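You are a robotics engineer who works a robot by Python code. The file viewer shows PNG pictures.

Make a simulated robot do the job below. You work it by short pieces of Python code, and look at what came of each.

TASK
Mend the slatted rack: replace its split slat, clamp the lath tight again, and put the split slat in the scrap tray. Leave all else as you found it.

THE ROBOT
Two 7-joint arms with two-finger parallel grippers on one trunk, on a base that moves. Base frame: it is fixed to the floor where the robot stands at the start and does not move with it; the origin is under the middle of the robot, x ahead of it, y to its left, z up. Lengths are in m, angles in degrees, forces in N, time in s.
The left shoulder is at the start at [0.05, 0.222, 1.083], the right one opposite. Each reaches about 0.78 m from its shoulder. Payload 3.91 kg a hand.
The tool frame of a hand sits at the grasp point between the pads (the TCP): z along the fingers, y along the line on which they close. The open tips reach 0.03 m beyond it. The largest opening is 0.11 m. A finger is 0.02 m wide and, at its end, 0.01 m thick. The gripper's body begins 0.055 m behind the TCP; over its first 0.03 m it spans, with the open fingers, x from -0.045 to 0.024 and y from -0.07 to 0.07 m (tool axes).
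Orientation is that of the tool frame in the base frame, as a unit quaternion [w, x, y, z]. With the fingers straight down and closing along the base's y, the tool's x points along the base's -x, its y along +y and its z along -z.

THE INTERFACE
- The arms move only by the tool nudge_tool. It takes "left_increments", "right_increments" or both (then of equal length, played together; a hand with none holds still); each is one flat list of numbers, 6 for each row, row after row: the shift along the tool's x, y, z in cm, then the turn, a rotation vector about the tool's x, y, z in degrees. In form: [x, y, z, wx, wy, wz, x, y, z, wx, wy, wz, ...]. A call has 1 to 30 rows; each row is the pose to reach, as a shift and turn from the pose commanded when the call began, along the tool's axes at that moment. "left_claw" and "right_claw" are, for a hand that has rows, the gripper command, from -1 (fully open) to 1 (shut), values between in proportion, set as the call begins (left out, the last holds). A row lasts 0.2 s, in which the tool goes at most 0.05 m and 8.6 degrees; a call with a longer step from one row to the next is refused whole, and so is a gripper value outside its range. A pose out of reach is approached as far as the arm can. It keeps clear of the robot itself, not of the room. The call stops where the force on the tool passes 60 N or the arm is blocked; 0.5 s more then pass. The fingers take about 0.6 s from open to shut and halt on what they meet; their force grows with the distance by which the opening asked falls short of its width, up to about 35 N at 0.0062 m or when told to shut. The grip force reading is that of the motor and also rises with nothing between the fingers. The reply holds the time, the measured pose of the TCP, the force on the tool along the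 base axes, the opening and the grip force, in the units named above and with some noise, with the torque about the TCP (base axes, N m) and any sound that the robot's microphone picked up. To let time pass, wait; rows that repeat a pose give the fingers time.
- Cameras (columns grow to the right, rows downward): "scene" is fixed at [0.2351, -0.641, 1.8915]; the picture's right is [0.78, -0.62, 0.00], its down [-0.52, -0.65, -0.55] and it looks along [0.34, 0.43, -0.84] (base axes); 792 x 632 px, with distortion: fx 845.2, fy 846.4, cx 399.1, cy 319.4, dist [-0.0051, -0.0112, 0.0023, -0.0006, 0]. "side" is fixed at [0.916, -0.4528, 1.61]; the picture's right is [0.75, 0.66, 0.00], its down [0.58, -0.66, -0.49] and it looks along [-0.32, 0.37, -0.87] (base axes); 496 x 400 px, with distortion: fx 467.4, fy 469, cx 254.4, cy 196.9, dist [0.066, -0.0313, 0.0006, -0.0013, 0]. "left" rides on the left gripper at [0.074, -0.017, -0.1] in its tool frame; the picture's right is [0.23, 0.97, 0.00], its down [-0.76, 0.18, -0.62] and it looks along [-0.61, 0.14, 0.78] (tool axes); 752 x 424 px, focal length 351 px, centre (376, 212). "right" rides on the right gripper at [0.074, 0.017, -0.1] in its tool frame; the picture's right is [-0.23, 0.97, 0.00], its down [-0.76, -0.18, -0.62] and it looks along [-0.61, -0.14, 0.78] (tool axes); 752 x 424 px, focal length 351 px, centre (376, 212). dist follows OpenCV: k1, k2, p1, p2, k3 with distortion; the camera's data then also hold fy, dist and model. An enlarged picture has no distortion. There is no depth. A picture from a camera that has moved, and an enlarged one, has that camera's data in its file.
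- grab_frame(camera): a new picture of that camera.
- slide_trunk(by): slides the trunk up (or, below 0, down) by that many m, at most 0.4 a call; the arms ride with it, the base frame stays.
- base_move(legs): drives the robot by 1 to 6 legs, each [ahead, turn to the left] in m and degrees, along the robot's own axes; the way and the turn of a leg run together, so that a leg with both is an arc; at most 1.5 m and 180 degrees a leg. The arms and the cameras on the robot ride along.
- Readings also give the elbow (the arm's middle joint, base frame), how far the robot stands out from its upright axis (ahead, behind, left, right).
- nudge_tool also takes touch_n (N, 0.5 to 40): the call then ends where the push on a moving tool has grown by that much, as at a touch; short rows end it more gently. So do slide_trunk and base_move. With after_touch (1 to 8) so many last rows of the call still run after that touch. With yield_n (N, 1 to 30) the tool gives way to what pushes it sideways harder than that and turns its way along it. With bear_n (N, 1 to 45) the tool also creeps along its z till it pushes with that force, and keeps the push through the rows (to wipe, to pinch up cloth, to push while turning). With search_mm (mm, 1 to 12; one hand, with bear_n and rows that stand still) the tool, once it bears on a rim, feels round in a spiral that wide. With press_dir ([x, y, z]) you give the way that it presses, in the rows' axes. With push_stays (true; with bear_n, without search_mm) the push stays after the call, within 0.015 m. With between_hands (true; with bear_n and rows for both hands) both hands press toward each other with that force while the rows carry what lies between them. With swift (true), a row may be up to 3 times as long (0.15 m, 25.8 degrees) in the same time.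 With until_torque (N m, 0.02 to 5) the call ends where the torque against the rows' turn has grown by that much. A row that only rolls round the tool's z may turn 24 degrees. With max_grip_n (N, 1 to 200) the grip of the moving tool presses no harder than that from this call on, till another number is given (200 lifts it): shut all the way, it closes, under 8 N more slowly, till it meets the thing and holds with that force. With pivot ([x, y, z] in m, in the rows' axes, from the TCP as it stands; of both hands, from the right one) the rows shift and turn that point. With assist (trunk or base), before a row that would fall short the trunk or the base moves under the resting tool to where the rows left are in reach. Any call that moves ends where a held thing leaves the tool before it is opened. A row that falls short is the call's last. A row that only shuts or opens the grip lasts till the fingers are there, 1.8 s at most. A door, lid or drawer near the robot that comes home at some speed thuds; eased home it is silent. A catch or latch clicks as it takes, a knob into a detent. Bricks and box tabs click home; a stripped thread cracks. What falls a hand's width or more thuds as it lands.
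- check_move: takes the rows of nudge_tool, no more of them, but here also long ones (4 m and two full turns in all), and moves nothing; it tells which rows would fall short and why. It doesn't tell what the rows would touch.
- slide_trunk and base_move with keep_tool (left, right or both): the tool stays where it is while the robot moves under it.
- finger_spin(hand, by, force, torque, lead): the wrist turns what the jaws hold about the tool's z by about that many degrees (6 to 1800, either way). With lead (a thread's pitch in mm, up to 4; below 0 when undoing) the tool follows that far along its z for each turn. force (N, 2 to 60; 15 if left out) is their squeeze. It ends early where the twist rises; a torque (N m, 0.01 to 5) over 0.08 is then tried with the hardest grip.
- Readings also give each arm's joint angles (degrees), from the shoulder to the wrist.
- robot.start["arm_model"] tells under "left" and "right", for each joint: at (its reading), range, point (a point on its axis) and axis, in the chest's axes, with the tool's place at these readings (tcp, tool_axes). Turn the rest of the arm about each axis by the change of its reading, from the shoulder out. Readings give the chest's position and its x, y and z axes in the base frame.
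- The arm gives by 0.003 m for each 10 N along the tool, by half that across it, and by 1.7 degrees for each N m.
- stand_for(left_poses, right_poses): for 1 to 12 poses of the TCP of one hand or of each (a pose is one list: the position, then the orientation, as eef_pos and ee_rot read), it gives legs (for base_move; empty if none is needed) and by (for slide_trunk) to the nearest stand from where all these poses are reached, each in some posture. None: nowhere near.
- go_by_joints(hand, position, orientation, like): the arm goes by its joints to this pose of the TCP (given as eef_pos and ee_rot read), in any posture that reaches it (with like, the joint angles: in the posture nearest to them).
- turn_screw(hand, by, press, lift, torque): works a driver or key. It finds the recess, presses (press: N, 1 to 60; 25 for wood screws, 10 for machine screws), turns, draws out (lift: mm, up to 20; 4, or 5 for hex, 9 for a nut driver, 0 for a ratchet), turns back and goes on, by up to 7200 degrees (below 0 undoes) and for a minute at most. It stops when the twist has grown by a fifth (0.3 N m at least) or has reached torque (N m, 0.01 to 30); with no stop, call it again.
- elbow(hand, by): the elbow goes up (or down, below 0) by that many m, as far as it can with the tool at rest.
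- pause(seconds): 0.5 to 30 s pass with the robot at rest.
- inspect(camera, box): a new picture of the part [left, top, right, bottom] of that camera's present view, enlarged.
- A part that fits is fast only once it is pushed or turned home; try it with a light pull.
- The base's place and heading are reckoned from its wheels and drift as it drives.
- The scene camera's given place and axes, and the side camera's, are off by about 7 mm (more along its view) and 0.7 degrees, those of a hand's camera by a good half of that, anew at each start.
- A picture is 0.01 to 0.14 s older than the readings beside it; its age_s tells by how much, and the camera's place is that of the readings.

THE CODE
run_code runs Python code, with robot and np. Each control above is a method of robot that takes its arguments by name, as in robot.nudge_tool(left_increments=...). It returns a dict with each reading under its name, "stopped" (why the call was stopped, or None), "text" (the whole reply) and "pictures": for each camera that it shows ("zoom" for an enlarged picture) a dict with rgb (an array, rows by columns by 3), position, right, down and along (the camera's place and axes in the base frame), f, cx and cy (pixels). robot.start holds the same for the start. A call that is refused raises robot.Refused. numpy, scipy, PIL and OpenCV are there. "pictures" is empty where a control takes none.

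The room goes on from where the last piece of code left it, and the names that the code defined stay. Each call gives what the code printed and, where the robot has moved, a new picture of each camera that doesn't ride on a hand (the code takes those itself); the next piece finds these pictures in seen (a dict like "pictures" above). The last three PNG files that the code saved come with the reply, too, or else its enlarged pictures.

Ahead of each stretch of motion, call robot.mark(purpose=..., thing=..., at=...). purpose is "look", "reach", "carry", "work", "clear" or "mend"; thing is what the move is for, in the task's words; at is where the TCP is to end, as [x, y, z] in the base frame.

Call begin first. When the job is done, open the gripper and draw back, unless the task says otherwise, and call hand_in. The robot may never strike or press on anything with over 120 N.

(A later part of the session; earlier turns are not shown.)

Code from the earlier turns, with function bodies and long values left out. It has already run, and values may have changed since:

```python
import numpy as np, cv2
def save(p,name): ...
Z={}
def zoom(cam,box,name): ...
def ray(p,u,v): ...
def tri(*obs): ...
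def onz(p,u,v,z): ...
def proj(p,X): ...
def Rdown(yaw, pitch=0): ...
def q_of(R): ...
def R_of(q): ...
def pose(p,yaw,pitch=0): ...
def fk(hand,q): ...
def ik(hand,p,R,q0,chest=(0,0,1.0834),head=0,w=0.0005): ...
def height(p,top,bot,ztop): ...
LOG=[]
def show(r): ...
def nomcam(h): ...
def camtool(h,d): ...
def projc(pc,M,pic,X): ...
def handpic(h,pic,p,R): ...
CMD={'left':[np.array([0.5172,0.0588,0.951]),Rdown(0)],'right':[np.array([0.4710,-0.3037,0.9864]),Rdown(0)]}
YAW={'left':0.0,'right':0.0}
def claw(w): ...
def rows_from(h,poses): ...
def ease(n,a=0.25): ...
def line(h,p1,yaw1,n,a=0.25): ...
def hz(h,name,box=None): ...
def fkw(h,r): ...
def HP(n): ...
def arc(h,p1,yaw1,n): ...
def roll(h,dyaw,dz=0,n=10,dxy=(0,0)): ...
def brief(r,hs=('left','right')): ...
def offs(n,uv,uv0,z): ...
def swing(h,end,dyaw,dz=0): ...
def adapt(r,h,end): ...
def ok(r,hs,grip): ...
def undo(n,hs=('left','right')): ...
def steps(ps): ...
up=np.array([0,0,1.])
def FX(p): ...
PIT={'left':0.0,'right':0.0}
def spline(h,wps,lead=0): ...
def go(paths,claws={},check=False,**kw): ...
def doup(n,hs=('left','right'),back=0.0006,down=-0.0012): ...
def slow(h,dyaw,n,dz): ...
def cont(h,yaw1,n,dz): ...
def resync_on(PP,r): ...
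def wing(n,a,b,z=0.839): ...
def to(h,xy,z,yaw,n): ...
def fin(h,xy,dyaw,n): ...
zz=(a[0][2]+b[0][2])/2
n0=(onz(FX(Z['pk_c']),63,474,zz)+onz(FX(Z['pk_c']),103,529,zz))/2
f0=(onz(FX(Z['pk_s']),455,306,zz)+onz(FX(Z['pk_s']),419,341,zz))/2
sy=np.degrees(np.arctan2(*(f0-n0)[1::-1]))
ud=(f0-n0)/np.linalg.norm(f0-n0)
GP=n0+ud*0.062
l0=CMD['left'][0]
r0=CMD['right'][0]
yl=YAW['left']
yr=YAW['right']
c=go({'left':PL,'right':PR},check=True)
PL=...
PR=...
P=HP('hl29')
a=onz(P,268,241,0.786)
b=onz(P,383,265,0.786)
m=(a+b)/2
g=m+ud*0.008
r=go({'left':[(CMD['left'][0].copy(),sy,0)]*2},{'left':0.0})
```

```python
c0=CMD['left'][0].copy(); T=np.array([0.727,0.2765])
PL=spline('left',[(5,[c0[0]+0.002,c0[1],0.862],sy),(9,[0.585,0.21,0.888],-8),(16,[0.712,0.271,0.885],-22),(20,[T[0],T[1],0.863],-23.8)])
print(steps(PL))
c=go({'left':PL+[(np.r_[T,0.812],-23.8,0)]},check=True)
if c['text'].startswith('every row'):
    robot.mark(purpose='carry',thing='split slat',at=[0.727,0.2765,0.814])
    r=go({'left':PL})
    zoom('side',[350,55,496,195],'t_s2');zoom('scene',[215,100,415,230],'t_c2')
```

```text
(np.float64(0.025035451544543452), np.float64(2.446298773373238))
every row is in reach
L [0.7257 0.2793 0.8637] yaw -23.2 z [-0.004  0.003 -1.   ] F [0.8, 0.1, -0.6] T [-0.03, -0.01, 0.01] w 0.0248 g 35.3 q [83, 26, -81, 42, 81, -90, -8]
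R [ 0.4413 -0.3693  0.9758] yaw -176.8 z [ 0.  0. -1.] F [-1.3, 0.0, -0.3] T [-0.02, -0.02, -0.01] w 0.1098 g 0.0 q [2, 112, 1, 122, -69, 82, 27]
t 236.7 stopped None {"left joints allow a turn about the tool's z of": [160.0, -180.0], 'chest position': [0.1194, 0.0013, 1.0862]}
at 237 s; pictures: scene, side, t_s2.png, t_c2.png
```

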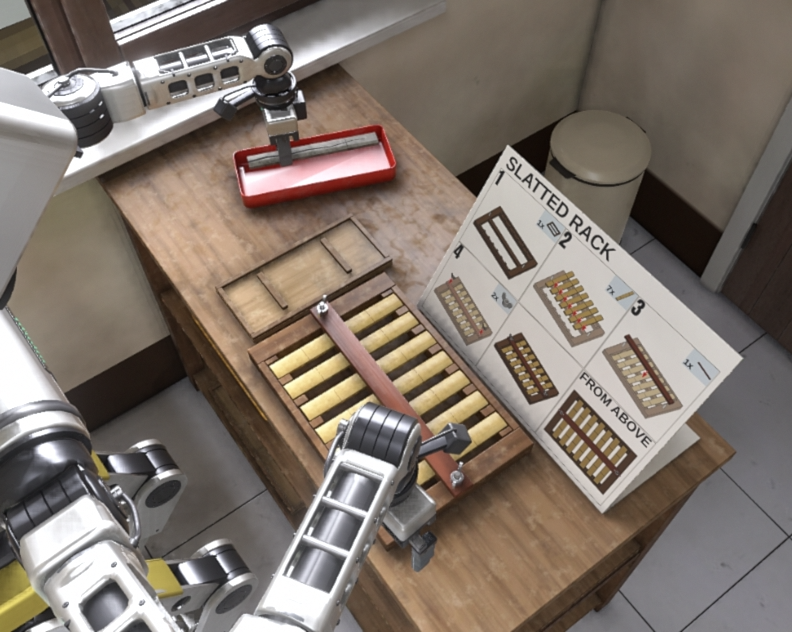

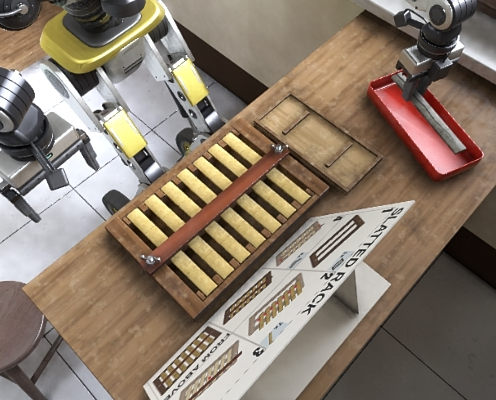

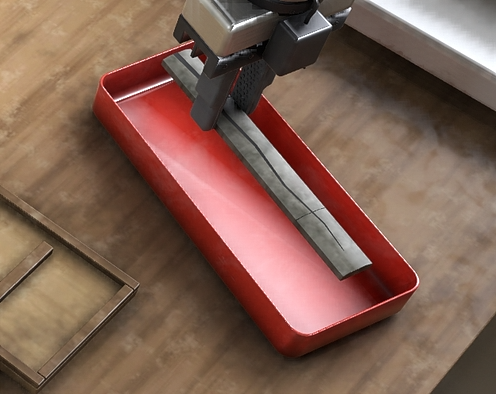

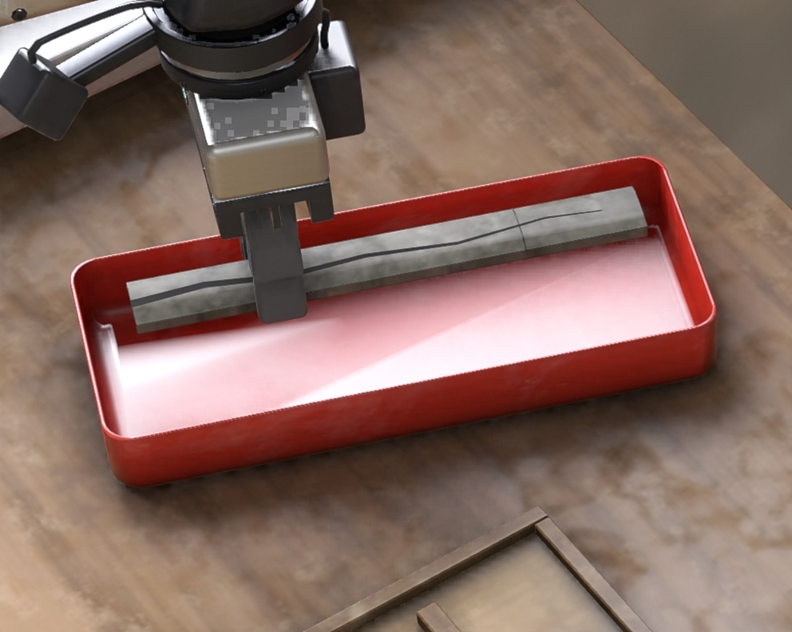

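```python
e0=tri((Z['t_c2'],136,324),(Z['t_s2'],162,60))[0]; e1=tri((Z['t_c2'],647,228),(Z['t_s2'],341,276))[0]
ut=np.array([np.cos(np.radians(-23.8)),np.sin(np.radians(-23.8)),0]); vt=np.cross(up,ut); C=np.array([0.767,0.261,0.82])
print([( (e-C)@ut,(e-C)@vt,e[2]) for e in (e0,e1)])
if abs((e0-C)@ut)<0.125 and abs((e1-C)@ut)<0.125:
    r=go({'left':spline('left',[(12,[T[0],T[1],0.818],-23.8),(17,[T[0],T[1],0.810],-23.8)])},touch_n=2.5)
    zoom('scene',[215,100,415,230],'t_c3')
```

```text
[(np.float64(-0.11161249391923106), np.float64(-0.013612605483663392), np.float64(0.8433845219886352)), (np.float64(0.1122724853037605), np.float64(-0.012906027069989558), np.float64(0.843635395678363))]
STOPPED; resync left
L [0.7251 0.2776 0.8158] yaw -23.8 z [-0.    -0.002 -1.   ] F [0.5, 0.5, 0.7] T [-0.06, -0.12, -0.01] w 0.0248 g 34.8 q [80, 25, -84, 39, 83, -84, -9]
R [ 0.4412 -0.3693  0.9756] yaw -176.8 z [ 0.  0. -1.] F [0.1, 0.3, -0.1] T [-0.02, 0.0, 0.02] w 0.1098 g 0.1 q [3, 113, 2, 122, -68, 82, 27]
t 240.4 stopped stopped in row 16 (left hand): the force on the tool changed by as much as was asked; the commanded pose now lies on the row's line, as far along as the tool got {"left joints allow a turn about the tool's z of": [160.0, -180.0], 'chest position': [0.1184, 0.0011, 1.0818], 'stopped in row 16 (left hand)': "the force on the tool changed by as much as was asked; the commanded pose now lies on the row's line, as far along as the tool got"}
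at 240 s; pictures: scene, side, t_c3.png
```

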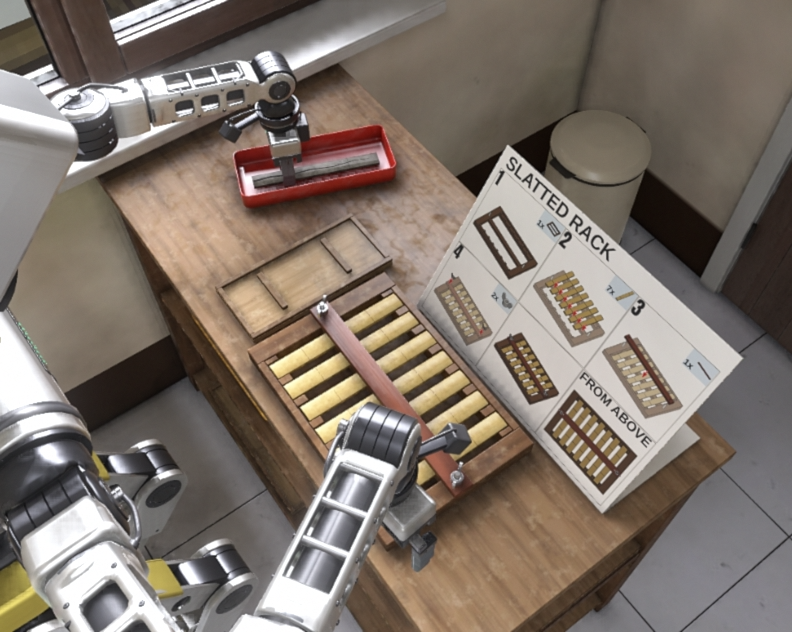

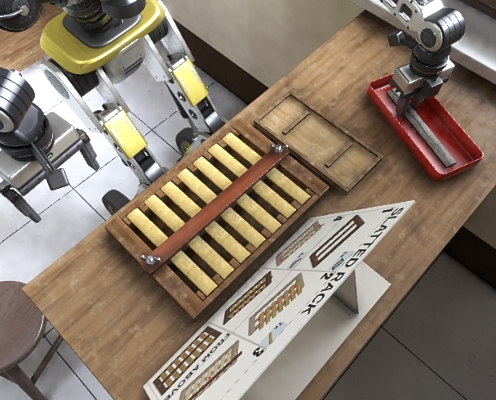

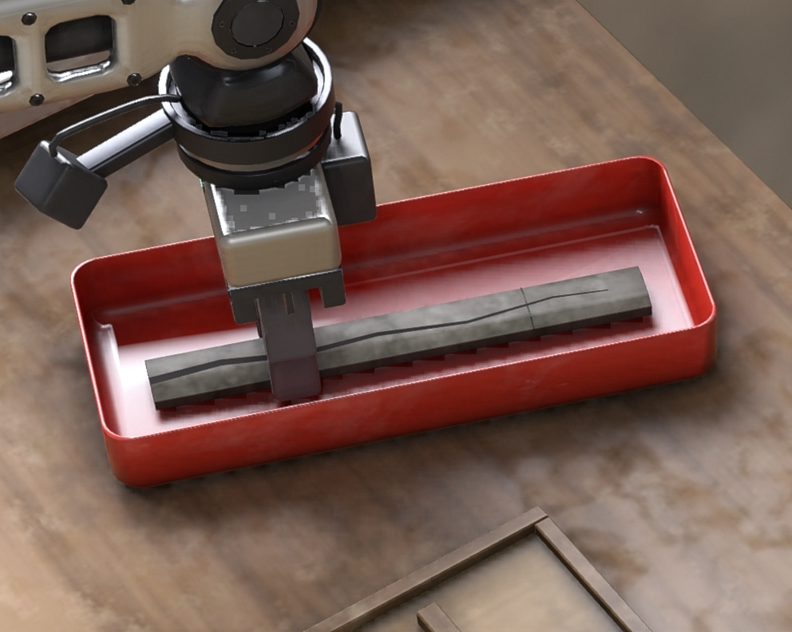

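```python
CMD['left']=[np.array([T[0],T[1],0.8158]),Rdown(-23.8)]; YAW['left']=-23.8; PIT['left']=0.0
robot.mark(purpose='clear',thing='split slat',at=[0.52,0.23,0.96])
r=go({'left':spline('left',[(4,[T[0]-0.002,T[1],0.862],-23.8),(6,[0.715,0.275,0.89],-23.8)],lead=1)},{'left':0.046},quiet=True)
r=go({'left':spline('left',[(4,[0.66,0.262,0.935],-20),(12,[0.52,0.23,0.96],-10)])},{'left':0.11})
zoom('side',[90,90,400,330],'f1');zoom('scene',[230,260,550,560],'f2');zoom('scene',[215,100,415,230],'f3')
```

```text
L [0.5183 0.2319 0.9596] yaw -9.9 z [ 0.006 -0.001 -1.   ] F [-0.6, -0.7, 0.8] T [0.0, 0.0, 0.0] w 0.1098 g 0.0 q [88, 56, -75, 114, 94, -102, 48]
R [ 0.4413 -0.3694  0.9757] yaw -176.8 z [ 0.  0. -1.] F [0.5, -0.9, 0.2] T [0.02, 0.01, 0.0] w 0.1098 g 0.1 q [2, 112, 1, 122, -69, 81, 27]
t 245.4 stopped None {"left joints allow a turn about the tool's z of": [220.0, -120.0], 'chest position': [0.1179, 0.0006, 1.0881]}
at 245 s; pictures: scene, side, f1.png, f2.png, f3.png
```

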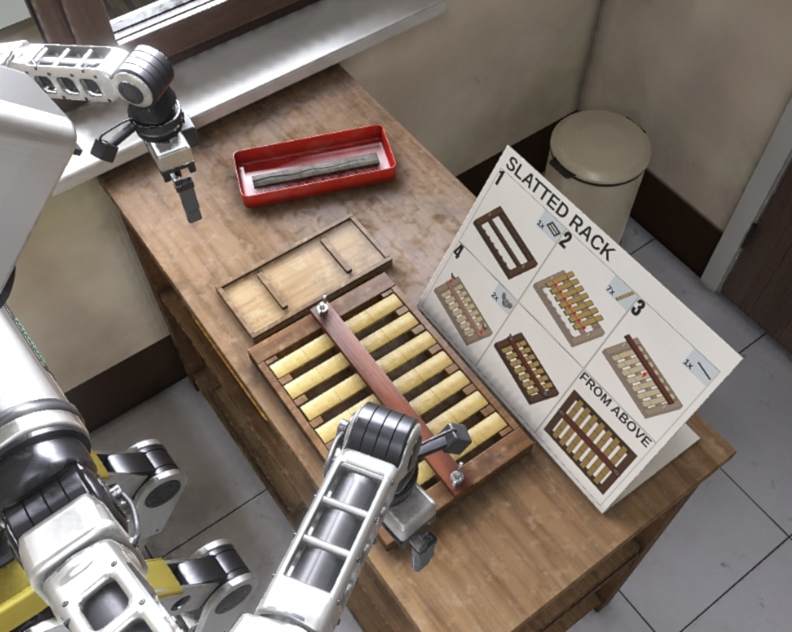

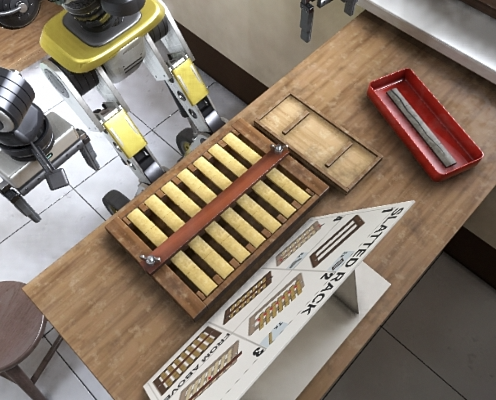

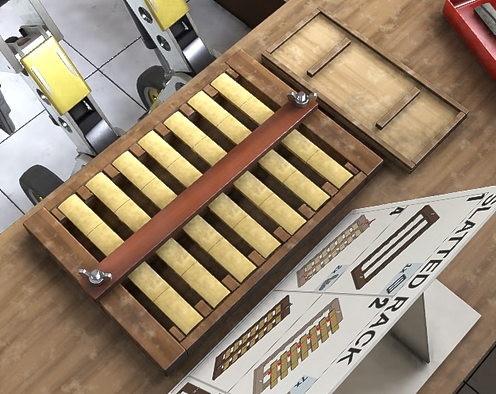

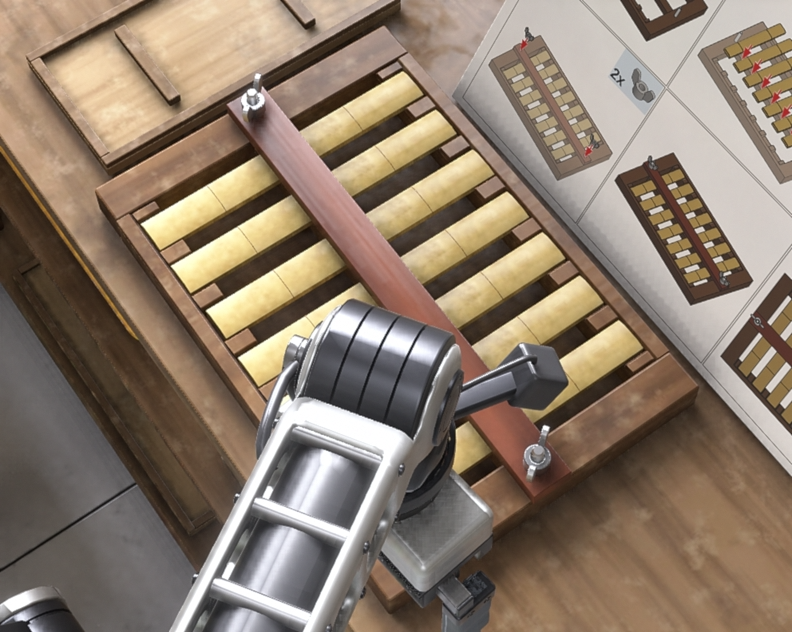

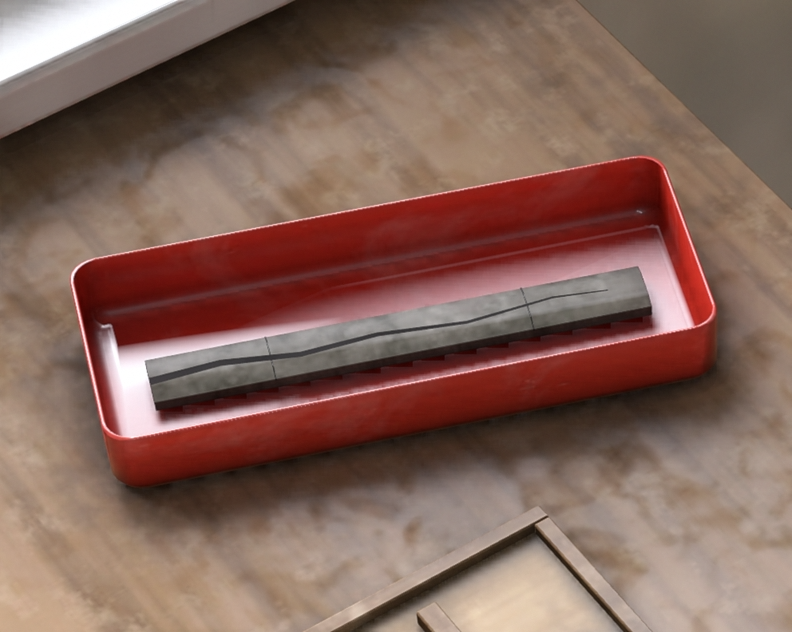

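```python
zoom('scene',[265,370,365,450],'g1');zoom('scene',[365,305,465,385],'g2');zoom('side',[170,135,300,245],'g3')
```

```text
at 245 s; pictures: g1.png, g2.png, g3.png
```

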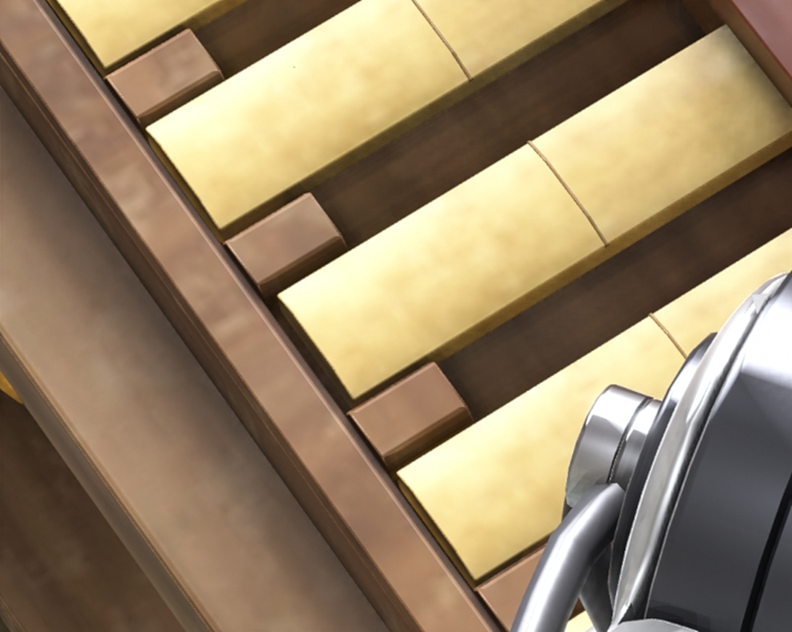

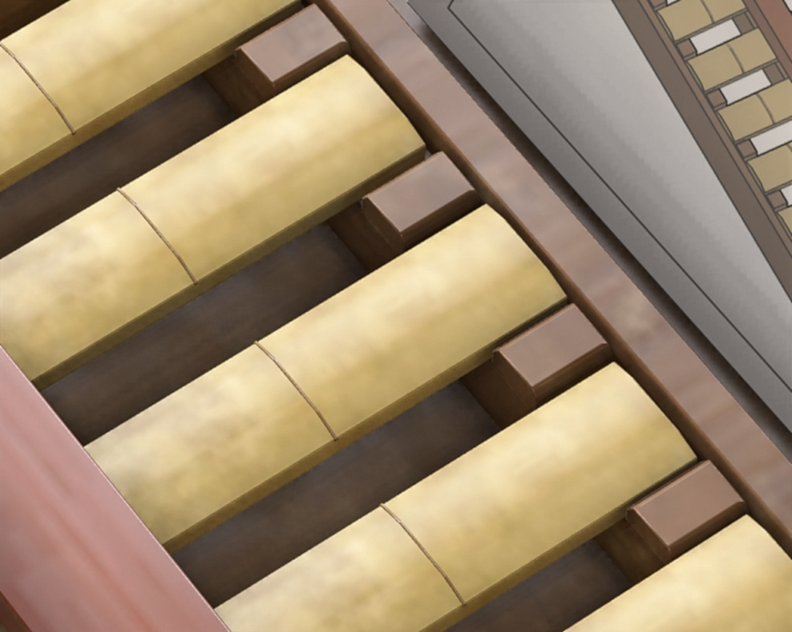

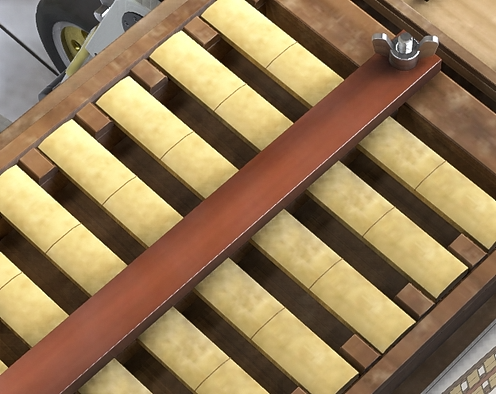

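```python
print(tri((Z['g1'],277,295),(Z['g3'],130,75)),tri((Z['g1'],354,399),(Z['g3'],96,103)),tri((Z['g2'],487,204),(Z['g3'],416,319)),tri((Z['g2'],568,299),(Z['g3'],383,352)))
print([r_['text'] for r_ in LOG if any(w in r_['text'].lower() for w in ['thud','crack','click','sound'])])
```

```text
(array([ 0.4747, -0.113 ,  0.8069]), [0.0002, 0.0002]) (array([ 0.4735, -0.1392,  0.8069]), [0.0005, 0.0005]) (array([ 0.6987, -0.1266,  0.8097]), [0.0006, 0.0006]) (array([ 0.6976, -0.1522,  0.8084]), [0.0006, 0.0006])
[]
at 245 s; pictures: none, as the robot has not moved
```

Request:
hand_in()

```text
Handed in.
```

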